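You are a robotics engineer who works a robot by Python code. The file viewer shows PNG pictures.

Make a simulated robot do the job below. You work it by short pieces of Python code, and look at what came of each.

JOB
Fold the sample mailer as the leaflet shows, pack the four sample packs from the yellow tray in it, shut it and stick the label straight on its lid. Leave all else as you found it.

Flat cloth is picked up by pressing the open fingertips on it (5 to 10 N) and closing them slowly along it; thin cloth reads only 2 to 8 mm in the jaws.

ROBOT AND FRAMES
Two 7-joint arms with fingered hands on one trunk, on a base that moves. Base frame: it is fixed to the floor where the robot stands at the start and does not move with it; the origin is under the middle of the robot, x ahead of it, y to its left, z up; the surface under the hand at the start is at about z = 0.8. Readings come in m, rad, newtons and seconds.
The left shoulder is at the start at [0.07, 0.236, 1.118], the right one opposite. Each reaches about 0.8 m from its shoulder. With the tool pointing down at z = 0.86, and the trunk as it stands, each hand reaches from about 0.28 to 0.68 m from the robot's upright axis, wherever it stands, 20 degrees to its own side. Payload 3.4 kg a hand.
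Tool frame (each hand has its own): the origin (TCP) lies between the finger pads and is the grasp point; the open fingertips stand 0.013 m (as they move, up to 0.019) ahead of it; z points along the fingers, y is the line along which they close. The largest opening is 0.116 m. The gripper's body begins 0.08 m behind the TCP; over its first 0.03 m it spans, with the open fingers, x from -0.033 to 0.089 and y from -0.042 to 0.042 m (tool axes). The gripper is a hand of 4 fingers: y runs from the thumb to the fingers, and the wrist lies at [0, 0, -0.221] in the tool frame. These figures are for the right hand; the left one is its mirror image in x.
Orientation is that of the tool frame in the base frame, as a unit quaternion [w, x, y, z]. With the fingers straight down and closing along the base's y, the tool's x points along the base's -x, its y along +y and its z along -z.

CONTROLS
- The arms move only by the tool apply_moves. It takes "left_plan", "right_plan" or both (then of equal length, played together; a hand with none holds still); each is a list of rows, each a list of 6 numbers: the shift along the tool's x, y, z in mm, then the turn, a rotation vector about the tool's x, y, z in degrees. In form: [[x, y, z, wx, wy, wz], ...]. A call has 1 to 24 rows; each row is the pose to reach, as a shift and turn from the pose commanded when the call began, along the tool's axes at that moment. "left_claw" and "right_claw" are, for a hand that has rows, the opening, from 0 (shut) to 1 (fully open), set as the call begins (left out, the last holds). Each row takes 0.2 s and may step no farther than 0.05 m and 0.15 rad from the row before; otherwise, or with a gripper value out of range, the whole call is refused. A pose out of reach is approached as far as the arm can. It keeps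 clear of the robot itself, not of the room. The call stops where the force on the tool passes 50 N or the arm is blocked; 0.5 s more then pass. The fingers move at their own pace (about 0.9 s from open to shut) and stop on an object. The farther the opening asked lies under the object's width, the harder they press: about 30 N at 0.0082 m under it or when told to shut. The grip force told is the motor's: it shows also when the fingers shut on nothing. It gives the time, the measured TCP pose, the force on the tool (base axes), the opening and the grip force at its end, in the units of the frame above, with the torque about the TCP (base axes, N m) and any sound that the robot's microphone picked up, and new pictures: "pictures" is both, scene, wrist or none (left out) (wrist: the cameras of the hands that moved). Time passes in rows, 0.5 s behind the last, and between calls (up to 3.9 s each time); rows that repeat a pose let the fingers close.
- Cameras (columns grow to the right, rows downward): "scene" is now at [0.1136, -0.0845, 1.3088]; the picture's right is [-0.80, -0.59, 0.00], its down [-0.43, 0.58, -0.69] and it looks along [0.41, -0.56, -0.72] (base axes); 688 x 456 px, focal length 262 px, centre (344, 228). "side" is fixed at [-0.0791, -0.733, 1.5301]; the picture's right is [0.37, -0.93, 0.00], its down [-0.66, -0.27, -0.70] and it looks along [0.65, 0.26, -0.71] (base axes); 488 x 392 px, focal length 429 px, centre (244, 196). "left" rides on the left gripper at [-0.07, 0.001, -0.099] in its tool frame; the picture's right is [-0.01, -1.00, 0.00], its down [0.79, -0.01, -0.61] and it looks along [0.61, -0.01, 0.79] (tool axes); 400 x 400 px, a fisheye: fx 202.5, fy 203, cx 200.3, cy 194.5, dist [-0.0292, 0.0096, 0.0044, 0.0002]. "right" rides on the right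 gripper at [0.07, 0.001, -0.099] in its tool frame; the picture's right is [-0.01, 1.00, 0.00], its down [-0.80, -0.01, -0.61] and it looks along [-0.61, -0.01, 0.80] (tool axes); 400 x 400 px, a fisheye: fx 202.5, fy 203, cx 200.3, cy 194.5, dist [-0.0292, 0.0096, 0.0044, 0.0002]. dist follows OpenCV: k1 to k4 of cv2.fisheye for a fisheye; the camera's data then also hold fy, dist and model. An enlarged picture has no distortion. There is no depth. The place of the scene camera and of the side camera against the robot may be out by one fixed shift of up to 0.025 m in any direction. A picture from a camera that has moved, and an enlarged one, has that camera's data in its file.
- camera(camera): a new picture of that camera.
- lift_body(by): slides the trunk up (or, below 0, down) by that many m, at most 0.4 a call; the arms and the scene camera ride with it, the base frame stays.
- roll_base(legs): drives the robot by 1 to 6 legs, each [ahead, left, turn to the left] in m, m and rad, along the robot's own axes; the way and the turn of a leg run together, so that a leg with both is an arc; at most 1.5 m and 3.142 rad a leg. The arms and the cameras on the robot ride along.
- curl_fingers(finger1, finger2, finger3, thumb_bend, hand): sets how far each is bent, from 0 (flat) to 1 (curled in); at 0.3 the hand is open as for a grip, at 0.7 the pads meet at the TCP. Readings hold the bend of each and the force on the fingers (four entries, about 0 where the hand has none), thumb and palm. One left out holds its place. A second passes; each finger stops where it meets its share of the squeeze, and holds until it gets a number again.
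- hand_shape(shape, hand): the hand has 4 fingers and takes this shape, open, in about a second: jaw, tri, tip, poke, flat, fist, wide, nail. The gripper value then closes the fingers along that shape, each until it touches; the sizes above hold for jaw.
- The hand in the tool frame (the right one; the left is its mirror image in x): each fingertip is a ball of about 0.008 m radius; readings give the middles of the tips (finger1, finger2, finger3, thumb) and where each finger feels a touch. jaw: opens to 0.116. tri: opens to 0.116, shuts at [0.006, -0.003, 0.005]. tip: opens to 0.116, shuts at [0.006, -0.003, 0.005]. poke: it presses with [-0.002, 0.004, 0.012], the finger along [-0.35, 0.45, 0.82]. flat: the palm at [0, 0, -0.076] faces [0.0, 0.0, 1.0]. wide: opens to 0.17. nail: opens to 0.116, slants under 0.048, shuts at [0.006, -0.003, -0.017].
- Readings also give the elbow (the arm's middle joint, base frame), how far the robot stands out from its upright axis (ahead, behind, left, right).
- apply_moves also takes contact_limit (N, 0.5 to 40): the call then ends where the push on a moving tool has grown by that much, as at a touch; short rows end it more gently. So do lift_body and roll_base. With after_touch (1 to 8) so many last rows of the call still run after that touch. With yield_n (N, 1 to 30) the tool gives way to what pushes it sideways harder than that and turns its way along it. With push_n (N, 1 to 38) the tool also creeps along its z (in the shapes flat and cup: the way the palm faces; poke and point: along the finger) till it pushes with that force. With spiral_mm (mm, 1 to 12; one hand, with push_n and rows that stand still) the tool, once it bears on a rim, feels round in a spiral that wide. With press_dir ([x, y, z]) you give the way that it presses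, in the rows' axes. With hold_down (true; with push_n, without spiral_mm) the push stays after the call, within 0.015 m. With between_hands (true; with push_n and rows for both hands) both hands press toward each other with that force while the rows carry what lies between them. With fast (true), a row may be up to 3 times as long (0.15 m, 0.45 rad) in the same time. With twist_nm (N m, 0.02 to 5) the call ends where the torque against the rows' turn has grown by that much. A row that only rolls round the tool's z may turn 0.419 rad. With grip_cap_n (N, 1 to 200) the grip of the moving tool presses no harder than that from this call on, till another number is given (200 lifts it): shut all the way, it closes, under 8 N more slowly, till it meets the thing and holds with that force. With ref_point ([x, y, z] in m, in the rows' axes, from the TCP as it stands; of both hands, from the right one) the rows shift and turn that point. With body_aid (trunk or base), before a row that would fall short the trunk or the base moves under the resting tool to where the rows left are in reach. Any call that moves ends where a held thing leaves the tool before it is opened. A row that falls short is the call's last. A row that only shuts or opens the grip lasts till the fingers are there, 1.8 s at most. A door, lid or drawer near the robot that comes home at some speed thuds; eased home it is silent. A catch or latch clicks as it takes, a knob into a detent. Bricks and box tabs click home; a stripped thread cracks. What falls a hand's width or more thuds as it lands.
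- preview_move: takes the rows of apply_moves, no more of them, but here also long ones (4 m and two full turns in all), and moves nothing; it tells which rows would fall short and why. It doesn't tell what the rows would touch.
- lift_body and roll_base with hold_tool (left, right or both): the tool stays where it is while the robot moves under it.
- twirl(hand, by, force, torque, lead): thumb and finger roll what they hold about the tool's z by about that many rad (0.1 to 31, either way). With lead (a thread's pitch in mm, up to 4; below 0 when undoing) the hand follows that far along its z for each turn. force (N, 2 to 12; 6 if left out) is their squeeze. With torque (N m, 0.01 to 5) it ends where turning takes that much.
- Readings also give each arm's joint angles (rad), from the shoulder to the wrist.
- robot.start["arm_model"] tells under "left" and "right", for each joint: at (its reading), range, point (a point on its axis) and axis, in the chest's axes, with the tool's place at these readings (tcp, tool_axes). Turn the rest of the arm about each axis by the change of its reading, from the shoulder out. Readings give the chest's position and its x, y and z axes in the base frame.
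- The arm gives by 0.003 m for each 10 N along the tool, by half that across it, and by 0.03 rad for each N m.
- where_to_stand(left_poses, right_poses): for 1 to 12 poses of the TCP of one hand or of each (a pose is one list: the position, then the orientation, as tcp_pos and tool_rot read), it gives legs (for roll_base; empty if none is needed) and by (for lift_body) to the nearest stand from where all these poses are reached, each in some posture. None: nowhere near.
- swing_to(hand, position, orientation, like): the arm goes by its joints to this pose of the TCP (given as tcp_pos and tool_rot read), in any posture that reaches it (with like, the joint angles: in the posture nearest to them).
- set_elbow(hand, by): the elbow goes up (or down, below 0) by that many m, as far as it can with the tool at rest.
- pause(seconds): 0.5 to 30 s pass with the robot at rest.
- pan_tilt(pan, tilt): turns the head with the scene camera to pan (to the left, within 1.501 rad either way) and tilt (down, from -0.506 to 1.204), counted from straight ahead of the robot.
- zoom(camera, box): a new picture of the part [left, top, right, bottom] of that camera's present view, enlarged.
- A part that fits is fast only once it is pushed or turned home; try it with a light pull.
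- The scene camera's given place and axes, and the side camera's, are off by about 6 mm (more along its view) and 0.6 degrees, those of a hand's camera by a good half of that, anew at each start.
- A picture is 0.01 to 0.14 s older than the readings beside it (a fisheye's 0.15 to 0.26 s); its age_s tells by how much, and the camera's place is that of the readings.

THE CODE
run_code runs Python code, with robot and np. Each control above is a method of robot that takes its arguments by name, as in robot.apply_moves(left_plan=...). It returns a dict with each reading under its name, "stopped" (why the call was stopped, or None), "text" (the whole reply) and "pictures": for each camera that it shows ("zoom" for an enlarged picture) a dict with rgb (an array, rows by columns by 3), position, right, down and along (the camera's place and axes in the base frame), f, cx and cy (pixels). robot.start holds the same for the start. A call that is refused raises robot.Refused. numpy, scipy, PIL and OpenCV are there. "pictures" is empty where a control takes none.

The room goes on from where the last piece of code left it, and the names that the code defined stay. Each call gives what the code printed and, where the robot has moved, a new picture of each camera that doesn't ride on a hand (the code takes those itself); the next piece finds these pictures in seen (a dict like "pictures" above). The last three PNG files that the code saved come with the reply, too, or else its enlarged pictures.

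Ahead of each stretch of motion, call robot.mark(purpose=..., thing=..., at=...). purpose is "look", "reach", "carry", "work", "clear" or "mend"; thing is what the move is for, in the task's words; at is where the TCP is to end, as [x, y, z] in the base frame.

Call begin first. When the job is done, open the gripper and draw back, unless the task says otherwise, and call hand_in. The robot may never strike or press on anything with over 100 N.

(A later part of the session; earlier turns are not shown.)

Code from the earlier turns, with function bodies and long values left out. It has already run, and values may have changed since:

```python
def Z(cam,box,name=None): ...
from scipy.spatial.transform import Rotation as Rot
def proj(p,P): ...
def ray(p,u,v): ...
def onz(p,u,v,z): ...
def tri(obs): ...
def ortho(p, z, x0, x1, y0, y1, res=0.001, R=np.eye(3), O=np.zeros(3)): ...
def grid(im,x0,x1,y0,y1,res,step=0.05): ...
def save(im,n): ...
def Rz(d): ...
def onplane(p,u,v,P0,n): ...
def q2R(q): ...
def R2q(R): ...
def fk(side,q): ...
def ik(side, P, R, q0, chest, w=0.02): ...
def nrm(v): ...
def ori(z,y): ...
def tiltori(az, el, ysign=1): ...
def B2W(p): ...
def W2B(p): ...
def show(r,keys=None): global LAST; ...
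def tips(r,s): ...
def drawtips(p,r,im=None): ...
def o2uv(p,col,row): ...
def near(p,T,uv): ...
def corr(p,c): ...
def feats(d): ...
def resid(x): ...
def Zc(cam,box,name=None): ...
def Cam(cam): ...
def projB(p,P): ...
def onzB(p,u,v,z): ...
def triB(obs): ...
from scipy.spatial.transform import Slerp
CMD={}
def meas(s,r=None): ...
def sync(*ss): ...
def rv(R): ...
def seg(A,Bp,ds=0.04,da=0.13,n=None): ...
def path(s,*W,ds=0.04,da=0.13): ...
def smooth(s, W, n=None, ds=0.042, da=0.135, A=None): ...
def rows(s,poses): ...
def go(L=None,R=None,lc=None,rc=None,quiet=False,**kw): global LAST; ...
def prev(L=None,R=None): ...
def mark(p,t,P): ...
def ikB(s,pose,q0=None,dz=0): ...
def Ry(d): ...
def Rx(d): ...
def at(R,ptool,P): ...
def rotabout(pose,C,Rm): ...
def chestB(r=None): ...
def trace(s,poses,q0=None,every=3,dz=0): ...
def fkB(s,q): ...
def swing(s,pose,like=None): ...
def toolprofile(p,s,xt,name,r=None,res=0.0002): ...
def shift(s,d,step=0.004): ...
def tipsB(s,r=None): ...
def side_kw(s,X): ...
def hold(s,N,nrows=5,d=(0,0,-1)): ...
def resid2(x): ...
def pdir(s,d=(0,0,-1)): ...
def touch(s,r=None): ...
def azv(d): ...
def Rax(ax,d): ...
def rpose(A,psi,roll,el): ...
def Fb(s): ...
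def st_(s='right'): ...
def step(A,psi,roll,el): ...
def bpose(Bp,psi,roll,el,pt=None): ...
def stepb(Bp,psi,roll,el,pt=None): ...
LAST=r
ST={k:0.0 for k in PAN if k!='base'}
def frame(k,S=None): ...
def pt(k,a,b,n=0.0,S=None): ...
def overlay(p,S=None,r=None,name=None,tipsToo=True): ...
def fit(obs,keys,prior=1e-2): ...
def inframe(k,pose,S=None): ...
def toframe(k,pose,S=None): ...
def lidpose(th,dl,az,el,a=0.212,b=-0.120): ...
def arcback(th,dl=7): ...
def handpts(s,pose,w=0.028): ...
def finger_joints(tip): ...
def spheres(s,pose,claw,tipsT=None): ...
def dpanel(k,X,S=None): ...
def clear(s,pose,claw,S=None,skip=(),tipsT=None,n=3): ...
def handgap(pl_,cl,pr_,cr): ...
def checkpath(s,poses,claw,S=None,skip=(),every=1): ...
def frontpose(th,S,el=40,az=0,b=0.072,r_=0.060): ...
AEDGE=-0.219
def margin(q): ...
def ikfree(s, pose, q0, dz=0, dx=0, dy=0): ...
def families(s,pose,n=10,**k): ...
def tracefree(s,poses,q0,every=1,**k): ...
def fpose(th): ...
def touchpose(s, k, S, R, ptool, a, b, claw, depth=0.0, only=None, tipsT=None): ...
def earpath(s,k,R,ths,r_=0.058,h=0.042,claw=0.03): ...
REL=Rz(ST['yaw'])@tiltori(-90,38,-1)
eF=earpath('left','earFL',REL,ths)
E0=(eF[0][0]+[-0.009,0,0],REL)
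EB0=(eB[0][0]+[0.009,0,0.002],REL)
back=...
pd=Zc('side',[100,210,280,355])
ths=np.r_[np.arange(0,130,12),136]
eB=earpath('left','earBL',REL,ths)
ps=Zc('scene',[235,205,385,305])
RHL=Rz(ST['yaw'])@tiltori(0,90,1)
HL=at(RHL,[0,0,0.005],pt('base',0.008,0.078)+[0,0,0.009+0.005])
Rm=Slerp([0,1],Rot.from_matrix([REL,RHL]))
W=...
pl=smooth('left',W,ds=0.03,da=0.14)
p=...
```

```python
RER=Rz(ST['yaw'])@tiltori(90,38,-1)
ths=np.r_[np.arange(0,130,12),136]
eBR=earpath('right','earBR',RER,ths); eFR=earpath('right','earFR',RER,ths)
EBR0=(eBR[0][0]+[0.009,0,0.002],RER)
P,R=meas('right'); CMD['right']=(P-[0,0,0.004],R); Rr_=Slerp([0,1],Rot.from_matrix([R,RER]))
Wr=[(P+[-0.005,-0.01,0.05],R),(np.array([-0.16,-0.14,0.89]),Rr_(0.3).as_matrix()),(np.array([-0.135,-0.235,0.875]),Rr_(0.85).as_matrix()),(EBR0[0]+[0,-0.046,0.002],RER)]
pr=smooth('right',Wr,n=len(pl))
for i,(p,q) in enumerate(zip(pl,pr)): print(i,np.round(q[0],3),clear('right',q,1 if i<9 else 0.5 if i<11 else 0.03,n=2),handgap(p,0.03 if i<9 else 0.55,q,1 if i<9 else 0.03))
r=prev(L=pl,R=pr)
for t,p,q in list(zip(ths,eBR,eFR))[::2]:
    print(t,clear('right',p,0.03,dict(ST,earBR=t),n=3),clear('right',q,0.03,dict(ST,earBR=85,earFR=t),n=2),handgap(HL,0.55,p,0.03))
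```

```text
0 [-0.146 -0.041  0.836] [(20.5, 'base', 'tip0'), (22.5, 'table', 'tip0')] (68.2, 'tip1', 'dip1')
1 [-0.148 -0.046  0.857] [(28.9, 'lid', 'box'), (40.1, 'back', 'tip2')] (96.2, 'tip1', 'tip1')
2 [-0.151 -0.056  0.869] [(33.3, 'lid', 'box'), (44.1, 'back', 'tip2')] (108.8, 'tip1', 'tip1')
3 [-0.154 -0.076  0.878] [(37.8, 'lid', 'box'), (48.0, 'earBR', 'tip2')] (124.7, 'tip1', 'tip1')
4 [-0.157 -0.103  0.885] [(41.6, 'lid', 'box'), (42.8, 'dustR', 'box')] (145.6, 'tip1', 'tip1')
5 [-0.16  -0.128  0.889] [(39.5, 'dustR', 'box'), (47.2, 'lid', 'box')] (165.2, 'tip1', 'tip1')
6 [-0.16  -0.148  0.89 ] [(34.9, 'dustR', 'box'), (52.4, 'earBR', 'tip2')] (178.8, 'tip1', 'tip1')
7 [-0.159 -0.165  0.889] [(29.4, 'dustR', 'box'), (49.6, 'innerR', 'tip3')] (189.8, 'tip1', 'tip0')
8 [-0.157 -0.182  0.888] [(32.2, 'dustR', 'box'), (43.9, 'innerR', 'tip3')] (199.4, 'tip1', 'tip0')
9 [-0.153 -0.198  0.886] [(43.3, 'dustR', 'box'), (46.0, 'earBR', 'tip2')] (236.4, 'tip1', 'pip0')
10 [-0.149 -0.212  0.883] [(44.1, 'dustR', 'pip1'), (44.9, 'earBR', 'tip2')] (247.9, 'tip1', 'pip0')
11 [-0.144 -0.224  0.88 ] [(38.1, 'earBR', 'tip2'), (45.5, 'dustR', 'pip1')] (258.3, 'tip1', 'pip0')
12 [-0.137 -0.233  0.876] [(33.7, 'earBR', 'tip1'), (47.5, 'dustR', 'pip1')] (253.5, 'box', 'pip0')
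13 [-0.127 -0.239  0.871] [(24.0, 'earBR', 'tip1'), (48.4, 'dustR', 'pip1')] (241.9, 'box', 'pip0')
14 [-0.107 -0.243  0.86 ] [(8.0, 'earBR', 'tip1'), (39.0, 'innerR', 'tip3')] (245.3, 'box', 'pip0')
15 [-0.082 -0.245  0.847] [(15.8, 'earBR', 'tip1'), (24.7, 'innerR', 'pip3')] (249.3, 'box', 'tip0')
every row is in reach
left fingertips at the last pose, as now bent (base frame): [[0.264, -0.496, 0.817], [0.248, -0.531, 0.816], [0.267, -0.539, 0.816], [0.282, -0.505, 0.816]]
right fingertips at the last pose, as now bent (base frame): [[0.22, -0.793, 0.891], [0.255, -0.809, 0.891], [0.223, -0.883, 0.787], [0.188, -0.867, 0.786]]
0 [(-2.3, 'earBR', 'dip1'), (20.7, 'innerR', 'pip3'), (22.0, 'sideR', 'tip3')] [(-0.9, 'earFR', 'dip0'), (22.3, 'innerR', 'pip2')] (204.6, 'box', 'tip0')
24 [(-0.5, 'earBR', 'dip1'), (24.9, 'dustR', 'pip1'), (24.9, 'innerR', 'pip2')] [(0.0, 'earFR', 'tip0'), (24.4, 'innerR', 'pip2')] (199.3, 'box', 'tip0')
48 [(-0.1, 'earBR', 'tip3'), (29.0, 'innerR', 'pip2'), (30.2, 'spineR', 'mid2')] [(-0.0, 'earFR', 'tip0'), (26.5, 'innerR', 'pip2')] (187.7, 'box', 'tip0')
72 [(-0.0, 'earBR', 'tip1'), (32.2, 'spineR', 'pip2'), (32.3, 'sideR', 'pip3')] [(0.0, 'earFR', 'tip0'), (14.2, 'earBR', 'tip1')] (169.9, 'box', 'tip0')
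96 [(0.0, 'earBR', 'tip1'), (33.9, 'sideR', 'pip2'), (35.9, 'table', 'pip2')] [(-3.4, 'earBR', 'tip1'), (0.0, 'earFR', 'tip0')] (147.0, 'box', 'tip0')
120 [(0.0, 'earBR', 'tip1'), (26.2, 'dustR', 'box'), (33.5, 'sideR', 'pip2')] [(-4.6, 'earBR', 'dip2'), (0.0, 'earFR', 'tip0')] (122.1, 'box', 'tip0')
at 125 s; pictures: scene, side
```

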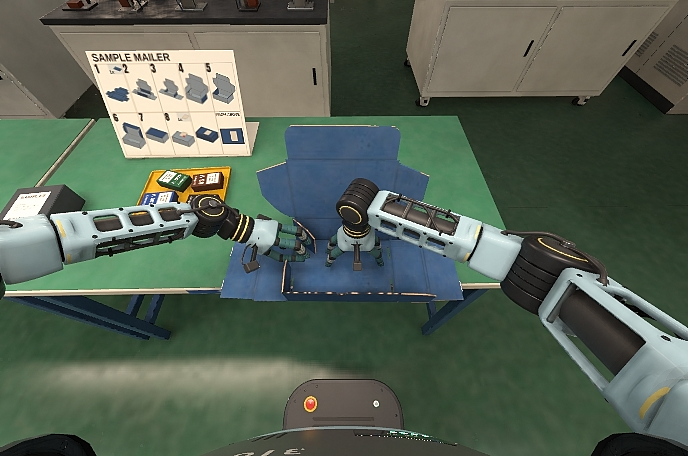

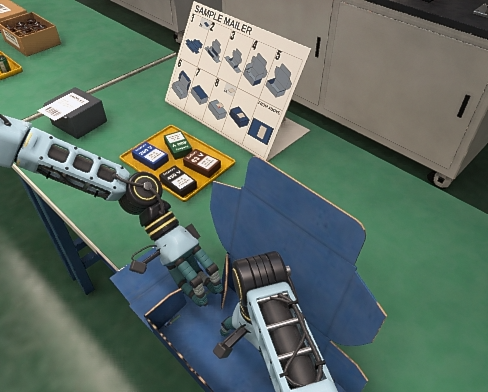

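```python
mark('reach','mailer back-right ear; left hand holds the base',eBR[0][0])
r=go(L=pl[:9],R=pr[:9],quiet=True)
r=go(L=pl[9:],R=pr[9:],lc=0.55,rc=0.03)
r=hold('left',20,7); print(np.round(tipsB('left'),4)); print(CMD['right'][0]-meas('right')[0])
ps=Zc('scene',[240,185,480,344]); overlay(ps,name='a.png')
pd=Zc('side',[130,170,410,392]); overlay(pd,name='b.png');
```

```text
OFF right [-0.0007 -0.0067 -0.004 ] [ 0.006 -0.003 -0.001]
OFF right [-0.0019 -0.0053 -0.0076] [ 0.003 -0.003 -0.006]
t 131.4 stopped None
left P [-0.162   0.0671  0.8212] z [ 0.  0. -1.] y [-1.    0.02  0.  ] F [ 0.   0.  -0.1] w 0.0633 g 0.0 ff [0.0, 0.0, 0.0, 0.0, 0.0, 0.0]
right P [-0.0836 -0.2504  0.8397] z [ 0.01  0.79 -0.61] y [0.02 0.61 0.79] F [-0.3  0.4  0. ] w 0.0355 g 0.0 ff [0.0, 0.1, 0.0, 0.0, 0.0, 0.1]
  > left joints allow a turn about the tool's z of: [4.189, -1.745]
  > right joints allow a turn about the tool's z of: [4.887, -1.222]
t 133.4 stopped None
left P [-0.1613  0.0675  0.8164] z [-0.  0. -1.] y [-1.    0.02  0.  ] F [ 1.   1.7 20.8] w 0.063 g 0.0 ff [7.6, 6.4, 2.3, 0.0, 4.1, 0.0]
right P [-0.084  -0.2494  0.8412] z [ 0.01  0.79 -0.61] y [0.02 0.61 0.79] F [ 0.3 -1.1  0. ] w 0.0034 g 0.0 ff [0.0, 0.1, 0.1, 0.0, 0.0, 0.0]
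  > left joints allow a turn about the tool's z of: [4.189, -1.745]
[[-0.2009  0.0877  0.8108]
 [-0.2016  0.049   0.8115]
 [-0.1216  0.0466  0.813 ]
 [-0.1209  0.0845  0.8129]]
[0.00227812 0.00425025 0.00606356]
at 133 s; pictures: scene, side, a.png, b.png
```

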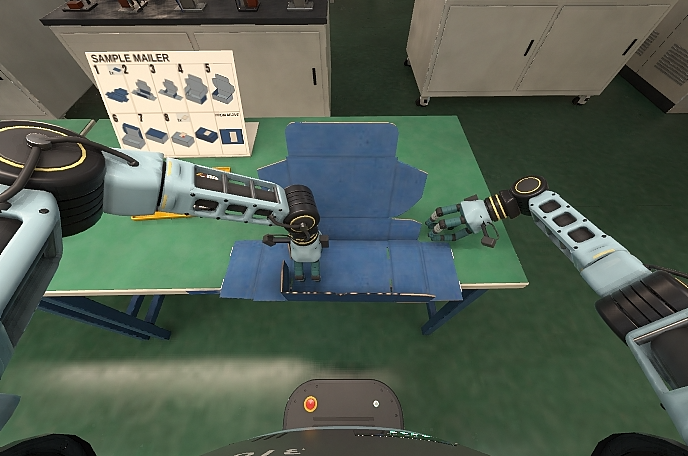

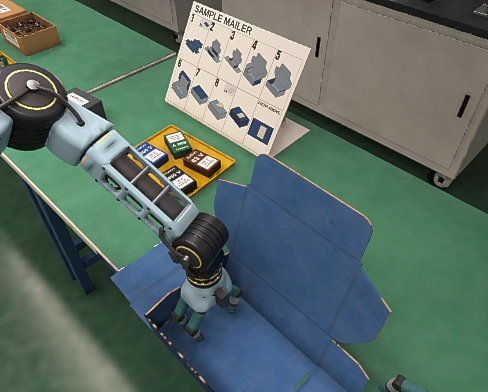

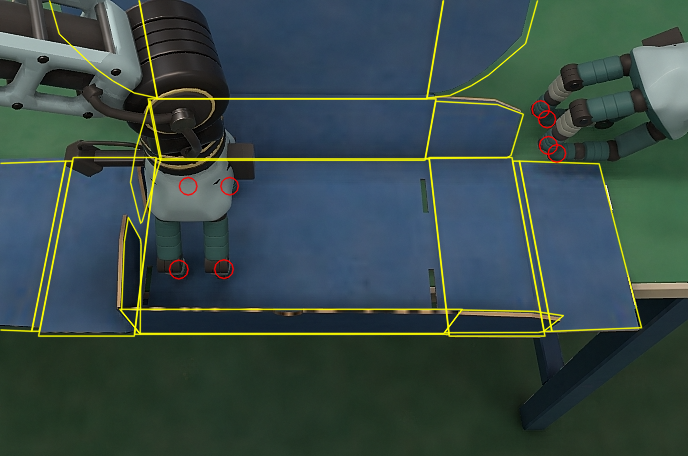

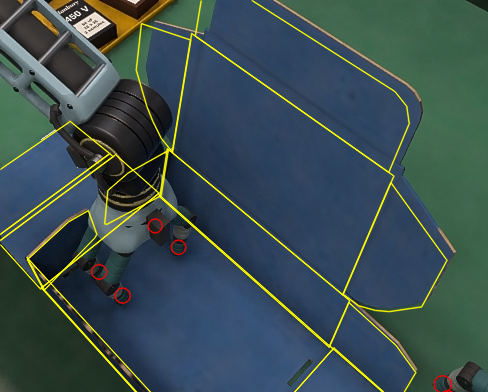

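```python
ps=Zc('scene',[250,110,470,256]); pd=Zc('side',[200,140,420,392])
save(ps['rgb'],'a.png'); save(pd['rgb'],'b.png')
```

```text
at 133 s; pictures: a.png, b.png
```

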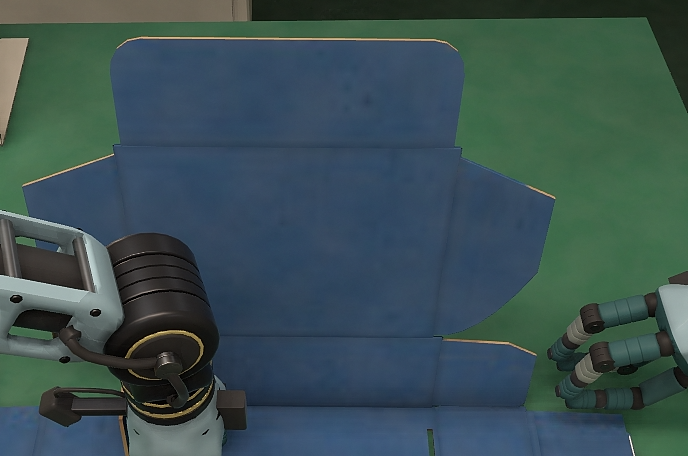

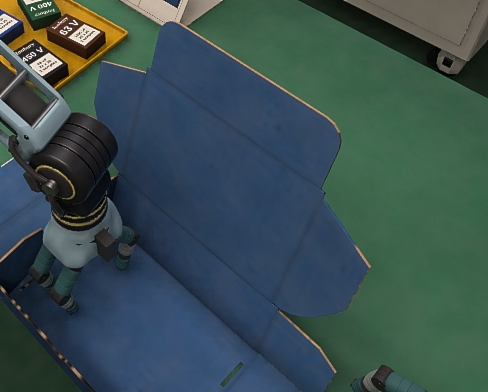

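```python
fit([(ps,'dustL',.30,.1875,22,186),(ps,'dustR',.30,-.1875,555,199),(ps,'lid',.33,.118,113,146),(ps,'lid',.33,-.118,462,149),(ps,'earBR',.146,-.2065,535,355),(ps,'back',.165,-.122,443,338),(ps,'dustR',.237,-.1875,538,272),
(pd,'dustL',.30,.1875,102,62),(pd,'dustR',.30,-.1875,369,267),(pd,'lid',.33,-.118,324,193),(pd,'back',.165,-.122,278,308),(pd,'earBR',.146,-.2065,334,374)],['back','lid','dustR'])
sync('right')
ths=np.r_[np.arange(0,130,12),139]
eBR=earpath('right','earBR',RER,ths); ths2=np.r_[np.arange(0,130,12),136]; eFR=earpath('right','earFR',RER,ths2)
EBR0=(eBR[0][0]+[0.009,0,0.002],RER); EFR0=(eFR[0][0]+[-0.009,0,0],RER)
print(EBR0[0],CMD['right'][0],clear('right',EBR0,0.03))
mark('work','mailer back-right ear (fold it in)',eBR[-1][0])
r=go(R=[(EBR0[0]+[0,-0.04,0],RER),(EBR0[0]+[0,-0.02,0],RER),EBR0]+eBR); touch('right')
ST['earBR']=86
W=[(eBR[-1][0]+[-0.010,-0.035,0],RER),(eBR[-1][0]+[-0.025,-0.085,-0.004],RER),(EFR0[0]+[0.03,-0.052,0.002],RER),(EFR0[0]+[0,-0.045,0],RER)]
pr=smooth('right',W,ds=0.025)
mark('reach','mailer front-right ear',eFR[0][0])
r=go(R=pr,quiet=True); print(CMD['right'][0]-meas('right')[0])
ps=Zc('scene',[330,195,480,320]); overlay(ps,name='a.png')
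p=Zc('right',[60,40,340,320]); overlay(p,name='b.png');
```

```text
{'back': 76.3, 'lid': -1.9, 'dustR': 12.4} res mm [-2.7  0.9  1.6 -0.9 -1.1  0.8 -0.8 -1.4  3.1  0.8 -3.5  0.3  0.9  1.8
 -2.7 -3.3  0.4 -0.8  1.4 -2.1 -3.2 -2.5  3.  -1.4]
[-0.07940844 -0.19922116  0.84418874] [-0.08399368 -0.24942909  0.8412    ] [(4.7, 'earBR', 'mid1'), (21.6, 'innerR', 'pip3'), (22.9, 'sideR', 'tip3')]
t 137.9 stopped None
left P [-0.1607  0.0672  0.8164] z [ 0. -0. -1.] y [-1.    0.02 -0.  ] F [ 2.  1. 19.] w 0.0644 g 0.1 ff [4.4, 7.9, 1.6, 0.1, 5.6, 0.0]
right P [-0.1436 -0.105   0.8568] z [ 0.02  0.79 -0.61] y [0.01 0.61 0.79] F [-1.  -0.7  1. ] w 0.0041 g 0.1 ff [0.1, 0.7, 0.0, 0.1, 0.0, 0.0]
  > right joints allow a turn about the tool's z of: [4.887, -1.571]
right 1 rel tool [-5.   1.4  8.6] rel B [ 5.2  7.6 -4.1] abs [-0.1195 -0.0902  0.8566] N 0.7
[-0.0011749   0.00091793  0.00050391]
at 140 s; pictures: scene, side, a.png, b.png
```

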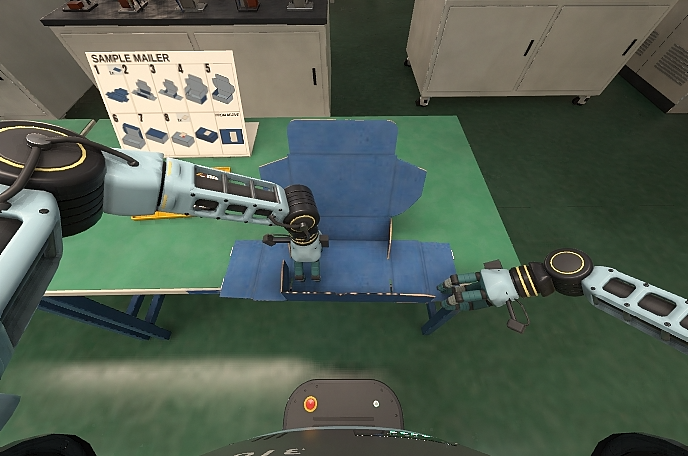

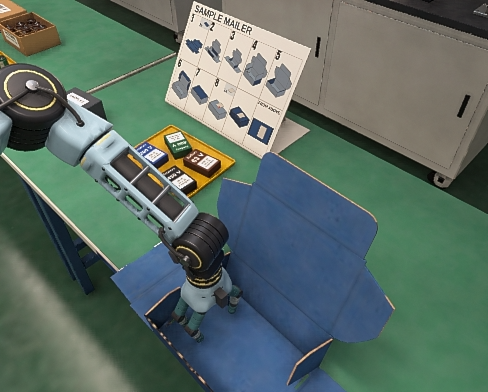

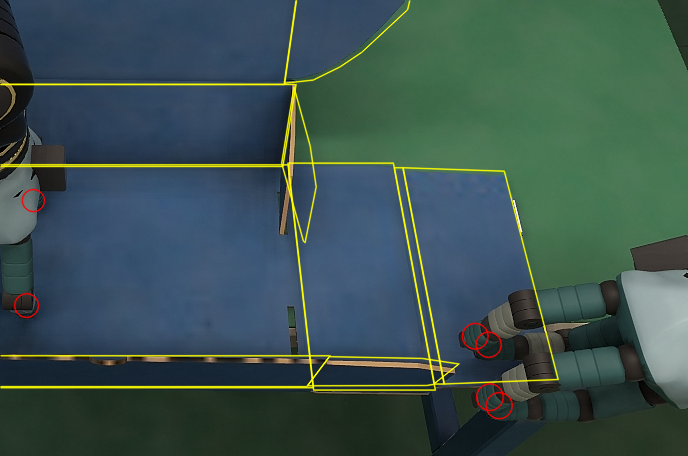

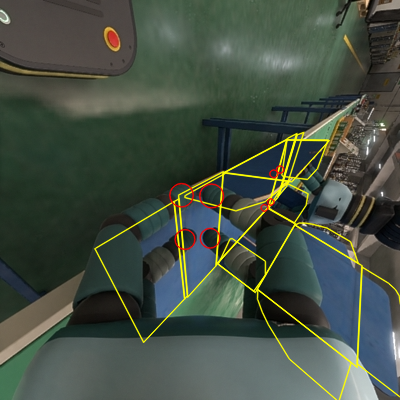

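```python
ST.update(front=82.5,earBR=95,back=75,lid=-2)
ths2=np.r_[np.arange(0,125,12),131]; eFR=earpath('right','earFR',RER,ths2); EFR0=(eFR[0][0]+[-0.009,0,0],RER)
mark('work','mailer front-right ear (fold it in)',eFR[-1][0])
r=go(R=[(EFR0[0]+[0,-0.02,0],RER),EFR0]+eFR); touch('right')
ST['earFR']=86
W=[(eFR[-1][0]+[0.003,-0.035,0],RER),(eFR[-1][0]+[-0.002,-0.085,0.0],RER),(np.array([-0.235,-0.265,0.848]),RER)]
pr=smooth('right',W,ds=0.03)
mark('reach','mailer right side panel',[-0.258,-0.27,0.81])
r=go(R=pr,quiet=True); print(CMD['right'][0]-meas('right')[0])
ps=Zc('scene',[330,195,480,320]); overlay(ps,name='a.png'); save(ps['rgb'],'c.png')
p=Zc('right',[60,40,340,320]); overlay(p,name='b.png');
```

```text
t 143.9 stopped None
left P [-0.1622  0.0663  0.815 ] z [ 0. -0. -1.] y [-1.    0.02 -0.  ] F [-1.3  0.5 20.2] w 0.0633 g 0.0 ff [3.8, 4.9, 4.9, 0.0, 6.3, 0.0]
right P [-0.1916 -0.1121  0.8529] z [ 0.02  0.79 -0.61] y [0.01 0.61 0.79] F [0.6 0.4 0.3] w 0.0039 g 0.1 ff [1.0, 0.1, 0.0, 0.0, 0.0, 0.0]
  > right joints allow a turn about the tool's z of: [4.363, -1.571]
right 0 rel tool [3.5 0.7 9.9] rel B [-3.3  8.3 -5.5] abs [-0.2143 -0.0936  0.8526] N 1.0
[-0.00109172  0.00056942  0.0021    ]
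at 146 s; pictures: scene, side, a.png, c.png, b.png
```

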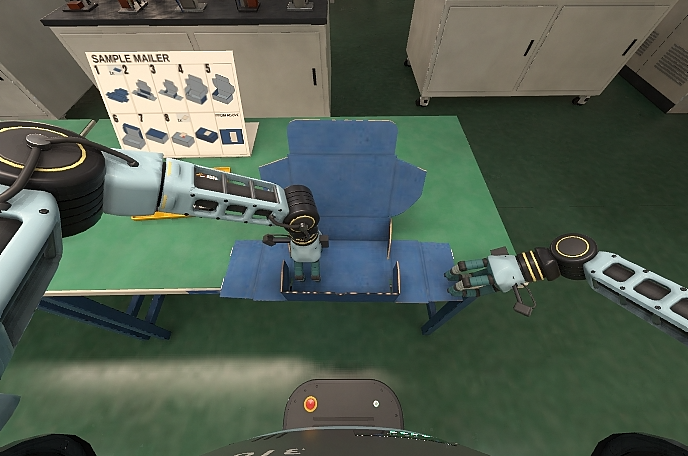

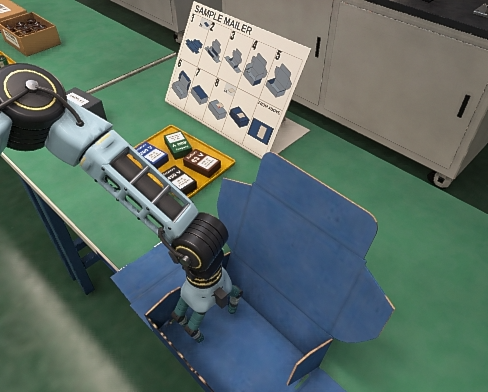

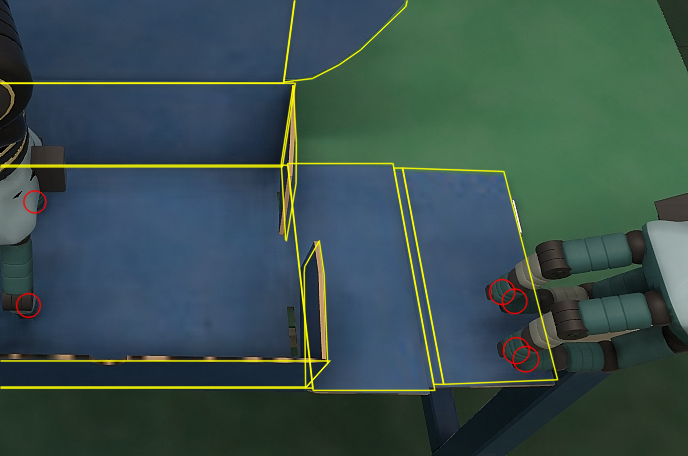

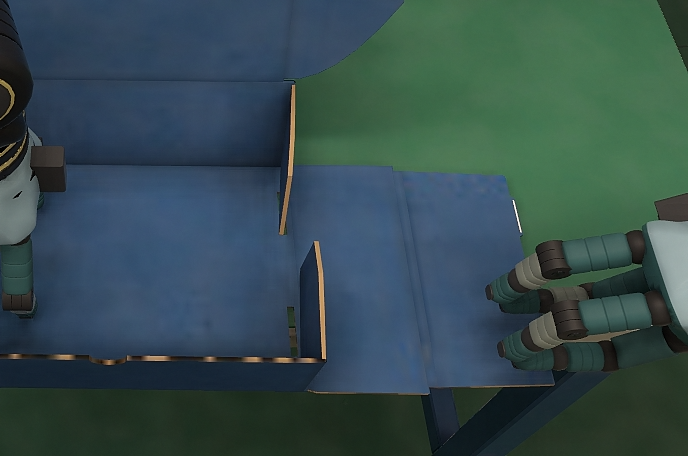

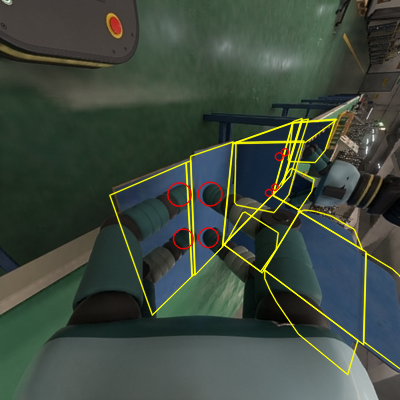

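```python
fit([(ps,'innerR',.079,-.2905,506,176),(ps,'innerR',-.079,-.2905,554,384),(ps,'sideR',-.086,-.209,429,393),(ps,'sideR',.086,-.209,392,167),(ps,'base',-.086,-.128,311,391),(ps,'base',.0845,-.128,284,165)],['a','b','yaw'],prior=0.5)
ST.update(front=83,earFR=87,earBR=97)
def setside(S,k,th,ph):
    S=dict(S); S['side'+k]=th; S['spine'+k]=ph/2; S['inner'+k]=ph/2; return S
def sideori(k,el): return Rz(ST['yaw'])@tiltori(90 if k=='R' else -90,el,-1)
def wof(claw): return 0.008+0.058*claw
def sidepush(k,th,ph,el,claw,pair,a=0.0,b=0.270):
    s='right' if k=='R' else 'left'; g=1 if k=='L' else -1; sy=-1 if pair=='O' else 1
    only=['tip2','tip3'] if pair=='O' else ['tip0','tip1']
    return touchpose(s,'inner'+k,setside(ST,k,th,ph),sideori(k,el),[0,sy*wof(claw),0.005],a,g*b,claw,only=only)
def sideA(k):
    g=1 if k=='L' else -1; R=sideori(k,36); O=np.array([0,-wof(0.55),0.005])
    a_f=AEDGE-0.0185-0.019   # hand centre so that the far finger is 18 mm before the table's edge
    def P(bb,z): q=pt('inner'+k,-0.07,g*bb); return at(R,O,[a_f,q[1],z])
    entry=[P(0.318,0.815),P(0.312,0.786),P(0.280,0.785)]
    lift=[P(0.276,0.805),P(0.270,0.829)]
    arc=[sidepush(k,t,0,36,0.55,'O',a) for t,a in ((24,-0.045),(34,-0.01),(45,0),(56,0),(67,0),(78,0),(88,0))]
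    return entry,lift,arc
entry,lift,arc=sideA('R')
pe=smooth('right',entry,ds=0.018)
checkpath('right',pe,0.55)
pa=smooth('right',lift+arc,ds=0.022,A=pe[-1]); print(len(pa))
for p in pa:
    best=None
    for t in range(0,100):
        nm,X,r_=spheres('right',p,0.55); i=[j for j,q in enumerate(nm) if q[-1] in '23']
        R_,t_=frame('innerR',setside(ST,'R',t,0)); Q=(X[i]-t_)@R_
        if (dpanel('innerR',X[i],setside(ST,'R',t,0))-r_[i]).min()>0 and Q[0,2]<0: best=t; break
    print(np.round(p[0],3),best,clear('right',p,0.55,setside(ST,'R',best or 0,0),skip=('innerR',),n=2),handgap(meas('left'),0.55,p,0.55))
r=prev(R=pe+pa)
```

```text
{'a': -0.1705, 'b': -0.0085, 'yaw': -1.8} res mm [-1.2 -0.8  0.9  0.2  1.9  0.2  1.  -1.  -3.1  0.4  0.8  0.9]
0 [-0.247 -0.289  0.85 ] [(8.9, 'innerR', 'tip2'), (9.2, 'table', 'tip2')]
1 [-0.255 -0.303  0.85 ] [(14.4, 'table', 'tip2'), (19.9, 'innerR', 'tip2')]
2 [-0.256 -0.304  0.845] [(12.3, 'table', 'tip2'), (18.9, 'innerR', 'tip2')]
3 [-0.256 -0.3    0.823] [(9.5, 'table', 'pip2'), (17.1, 'innerR', 'tip2')]
4 [-0.256 -0.289  0.821] [(9.4, 'table', 'pip2'), (10.2, 'innerR', 'tip2')]
5 [-0.256 -0.267  0.82 ] [(3.1, 'innerR', 'dip2'), (9.4, 'table', 'pip2')]
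12
[-0.256 -0.262  0.842] 7 [(11.1, 'table', 'tip2'), (51.6, 'spineR', 'tip1')] (247.2, 'box', 'tip1')
[-0.256 -0.257  0.863] 15 [(24.9, 'table', 'tip2'), (48.7, 'spineR', 'tip2')] (240.6, 'box', 'tip1')
[-0.243 -0.253  0.875] 20 [(32.1, 'table', 'tip2'), (47.0, 'spineR', 'tip2')] (233.1, 'box', 'tip1')
[-0.221 -0.249  0.886] 25 [(42.1, 'table', 'tip2'), (45.8, 'spineR', 'tip3')] (224.7, 'box', 'tip1')
[-0.201 -0.245  0.896] 30 [(45.7, 'spineR', 'tip3'), (52.1, 'sideR', 'tip3')] (218.3, 'box', 'tip1')
[-0.186 -0.239  0.909] 36 [(46.1, 'spineR', 'tip2'), (52.5, 'sideR', 'tip2')] (212.5, 'box', 'tip1')
[-0.178 -0.227  0.926] 44 [(45.9, 'spineR', 'tip2'), (52.3, 'sideR', 'tip2')] (202.7, 'box', 'tip1')
[-0.177 -0.212  0.941] 53 [(46.0, 'spineR', 'tip2'), (52.4, 'sideR', 'tip2')] (191.1, 'box', 'tip1')
[-0.176 -0.194  0.955] 62 [(46.0, 'spineR', 'tip2'), (52.4, 'sideR', 'tip2')] (176.3, 'wrist', 'tip1')
[-0.176 -0.175  0.965] 71 [(46.0, 'spineR', 'tip2'), (52.4, 'sideR', 'tip2')] (155.5, 'wrist', 'tip1')
[-0.175 -0.155  0.972] 80 [(46.0, 'spineR', 'tip3'), (52.4, 'sideR', 'tip2')] (134.0, 'wrist', 'tip1')
[-0.174 -0.133  0.976] 89 [(46.1, 'spineR', 'tip3'), (52.5, 'sideR', 'tip2')] (112.3, 'wrist', 'tip1')
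every row is in reach
right fingertips at the last pose, as now bent (base frame): [[0.166, -0.682, 0.98], [0.201, -0.698, 0.981], [0.196, -0.709, 0.965], [0.162, -0.693, 0.964]]
at 146 s; pictures: scene, side
```

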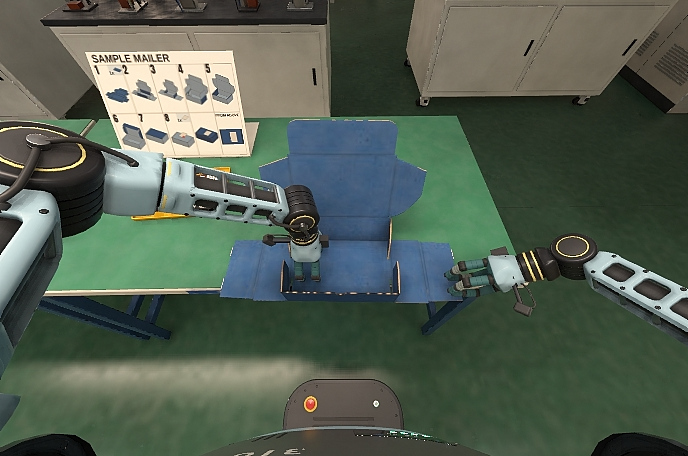

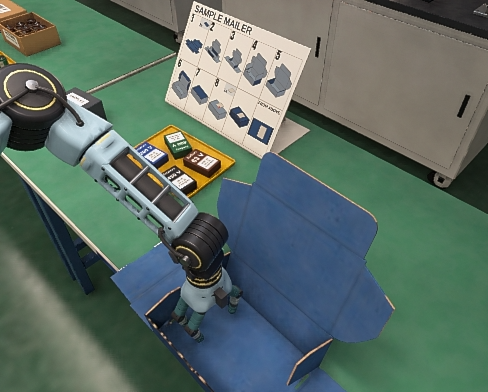

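```python
mark('reach','mailer right side panel',pe[-1][0])
r=go(R=pe,rc=0.55); touch('right'); print(np.round(tipsB('right'),4))
p=Zc('right',[60,40,340,320]); overlay(p,name='b.png');
ps=Zc('scene',[400,225,520,325]); overlay(ps,name='a.png');
```

```text
t 147.6 stopped None
left P [-0.1623  0.0666  0.8171] z [-0.  0. -1.] y [-1.    0.02  0.  ] F [ 1.  -0.3 20.2] w 0.0649 g 0.1 ff [5.0, 6.6, 0.1, 0.0, 8.6, 0.1]
right P [-0.2563 -0.2651  0.8186] z [ 0.03  0.81 -0.59] y [0.02 0.59 0.81] F [ 0.5 -0.2  0.3] w 0.0631 g 0.1 ff [0.0, 0.0, 0.1, 0.0, 0.0, 0.0]
  > right joints allow a turn about the tool's z of: [5.061, -1.222]
right no touch
[[-0.2748 -0.2365  0.8474]
 [-0.237  -0.2388  0.8469]
 [-0.2381 -0.285   0.7841]
 [-0.2757 -0.284   0.7841]]
at 148 s; pictures: scene, side, b.png, a.png
```

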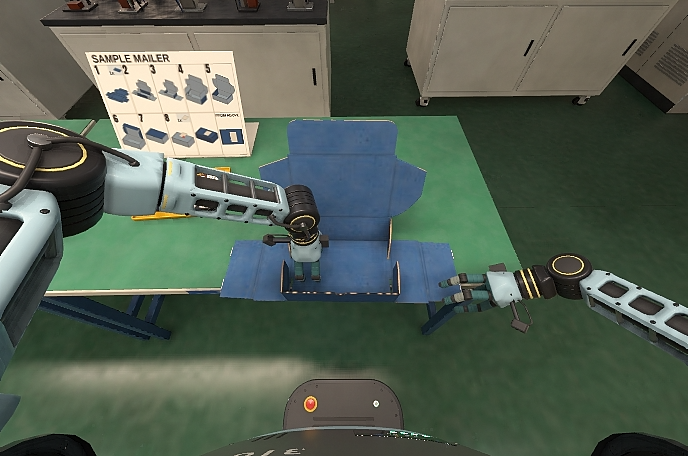

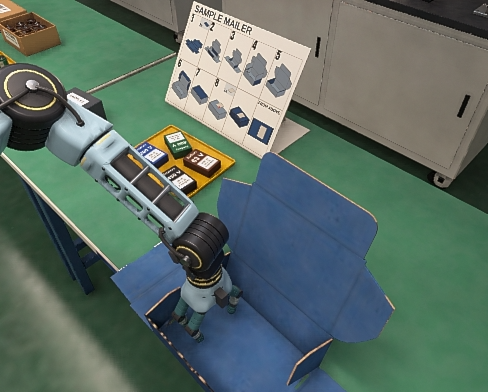

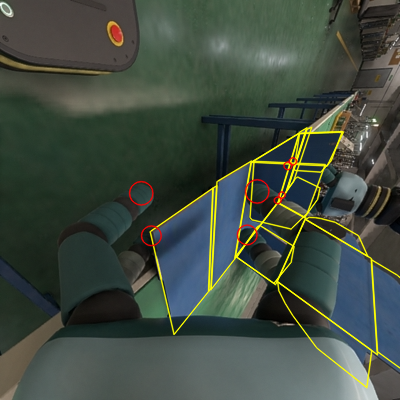

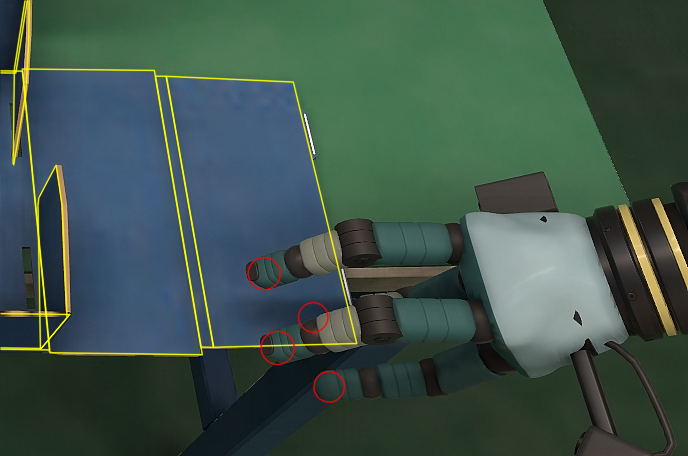

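```python
mark('work','mailer right side wall (fold it up)',pa[-1][0])
r=go(R=pa); touch('right')
ST.update(setside(ST,'R',84,10))
p=Zc('right',[20,0,380,360]); overlay(p,name='b.png');
ps=Zc('scene',[330,180,500,322]); overlay(ps,name='a.png');
pd=Zc('side',[240,250,420,392]); overlay(pd,name='c.png');
```

```text
t 150.6 stopped None
left P [-0.1623  0.0662  0.8166] z [-0. -0. -1.] y [-1.    0.03  0.  ] F [ 1.   1.2 19.3] w 0.0633 g 0.1 ff [5.9, 7.2, 1.9, 0.1, 4.3, 0.0]
right P [-0.1743 -0.1361  0.9744] z [ 0.03  0.81 -0.59] y [0.02 0.59 0.81] F [-0.3 -0.8  0.7] w 0.0633 g 0.1 ff [0.1, 0.1, 0.5, 0.0, 0.5, 0.0]
  > right joints allow a turn about the tool's z of: [4.189, -1.92]
right 2 rel tool [-1.   3.8  6.1] rel B [ 1.2  7.1 -0.5] abs [-0.1549 -0.1488  0.9393] N 0.5
right 3 rel tool [0.9 3.5 6.3] rel B [-0.7  7.2 -0.9] abs [-0.1939 -0.1478  0.9382] N 0.0
at 151 s; pictures: scene, side, b.png, a.png, c.png
```

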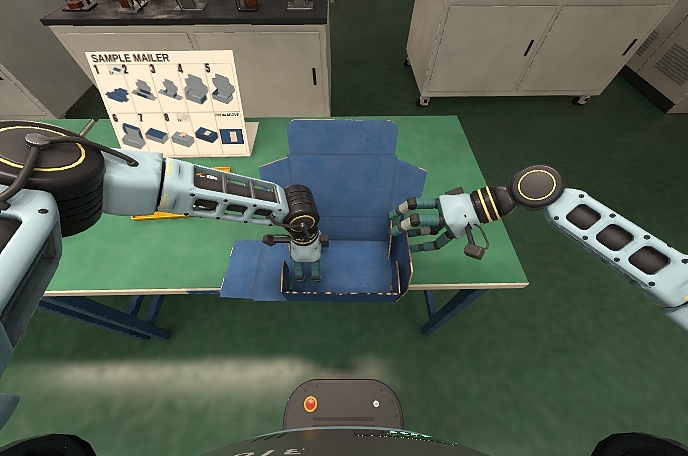

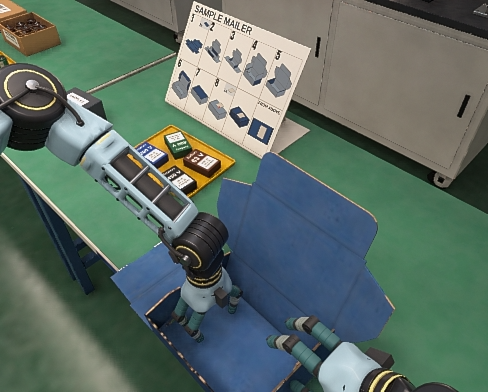

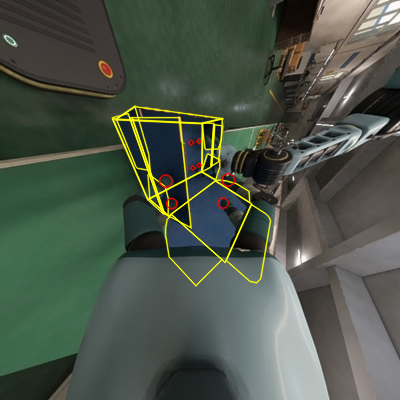

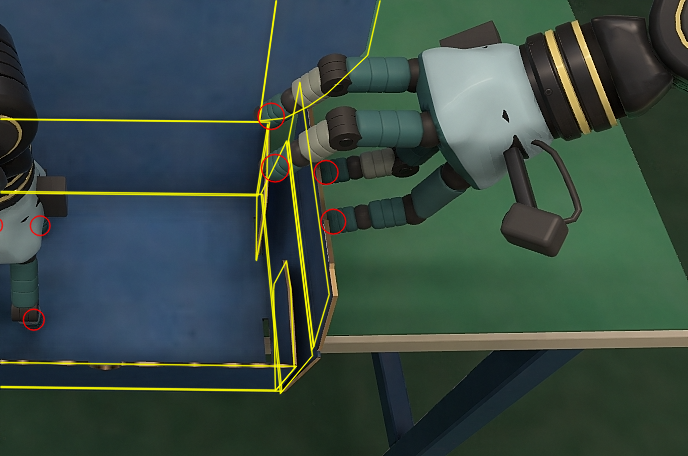

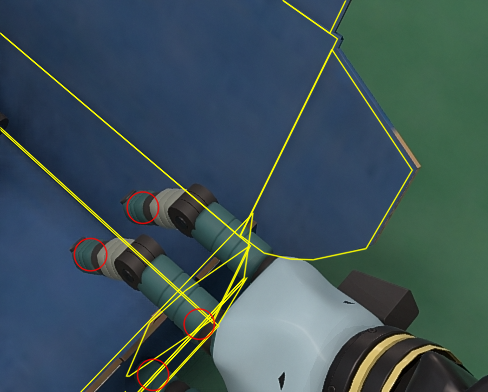

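```python
pa2=[sidepush('R',t,p_,36,0.55,'O') for t,p_ in ((84,26),(88,38),(89,52),(89,66))]
mark('work','mailer right inner wall (start the roll)',pa2[-1][0])
r=go(R=pa2); touch('right')
ST.update(setside(ST,'R',88,68))
ps=Zc('scene',[320,185,470,310]); overlay(ps,name='a.png'); save(ps['rgb'],'b.png')
p=Zc('right',[70,60,300,290]); save(p['rgb'],'c.png');
```

```text
t 151.9 stopped None
left P [-0.1623  0.0663  0.8169] z [ 0.01  0.   -1.  ] y [-1.    0.02 -0.01] F [ 0.5  1.8 20. ] w 0.0641 g 0.1 ff [9.9, 0.1, 5.3, 0.0, 4.8, 0.1]
right P [-0.1734 -0.0742  0.9521] z [ 0.03  0.8  -0.59] y [0.02 0.59 0.8 ] F [-0.1 -2.2  1.8] w 0.0632 g 0.0 ff [0.1, 0.1, 2.4, 0.0, 0.7, 0.0]
  > right joints allow a turn about the tool's z of: [4.014, -1.92]
right 2 rel tool [ 1.6 -4.6  8.7] rel B [-1.4  4.3 -8.9] abs [-0.1566 -0.0899  0.9088] N 2.4
right 3 rel tool [ 4.4 -3.8  8.2] rel B [-4.2  4.5 -7.9] abs [-0.1966 -0.0882  0.9099] N 0.0
at 152 s; pictures: scene, side, a.png, b.png, c.png
```

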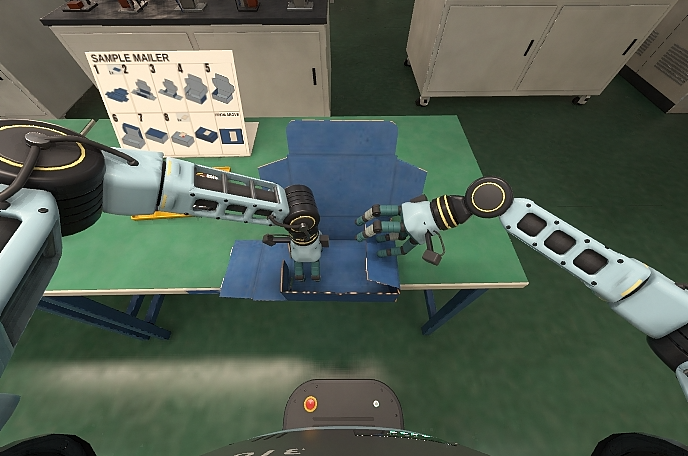

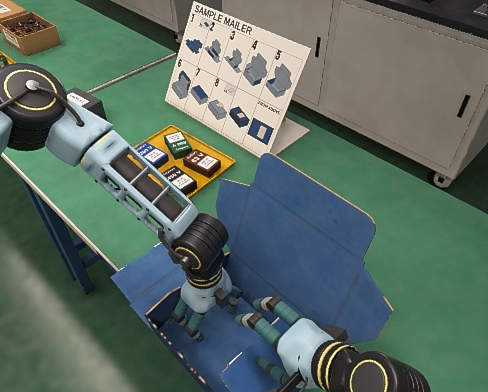

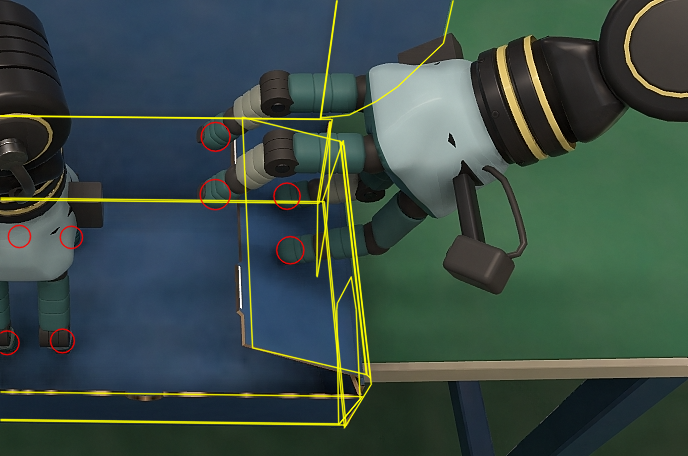

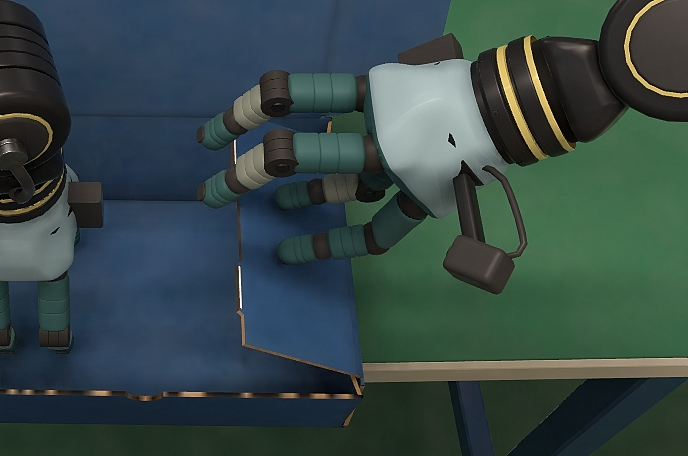

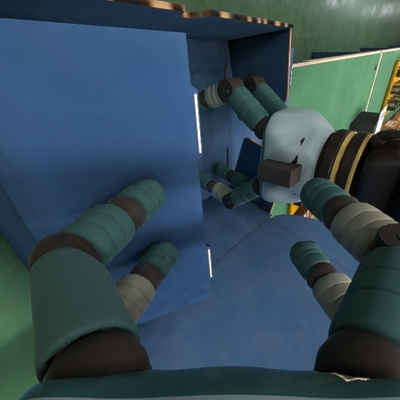

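```python
def opose(k,b,h,el,claw,pair='O',a=0.0):
    g=1 if k=='L' else -1; sy=-1 if pair=='O' else 1
    return at(sideori(k,el),[0,sy*wof(claw),0.005],pt('base',a,g*b,h-0.001))
pb=smooth('right',[opose('R',0.115,0.137,36,0.55),opose('R',0.17,0.142,36,0.55),opose('R',0.225,0.125,36,0.55),opose('R',0.25,0.10,36,0.55)],ds=0.025)
mark('reach','mailer right inner wall',opose('R',0.24,0.065,36,0.55)[0])
r=go(R=pb,quiet=True); touch('right')
ST.update(setside(ST,'R',60,42))
ps=Zc('scene',[340,185,490,310]); overlay(ps,name='a.png'); save(ps['rgb'],'b.png')
p=Zc('right',[40,20,360,340]); overlay(p,name='c.png');
```

```text
right no touch
at 154 s; pictures: scene, side, a.png, b.png, c.png
```

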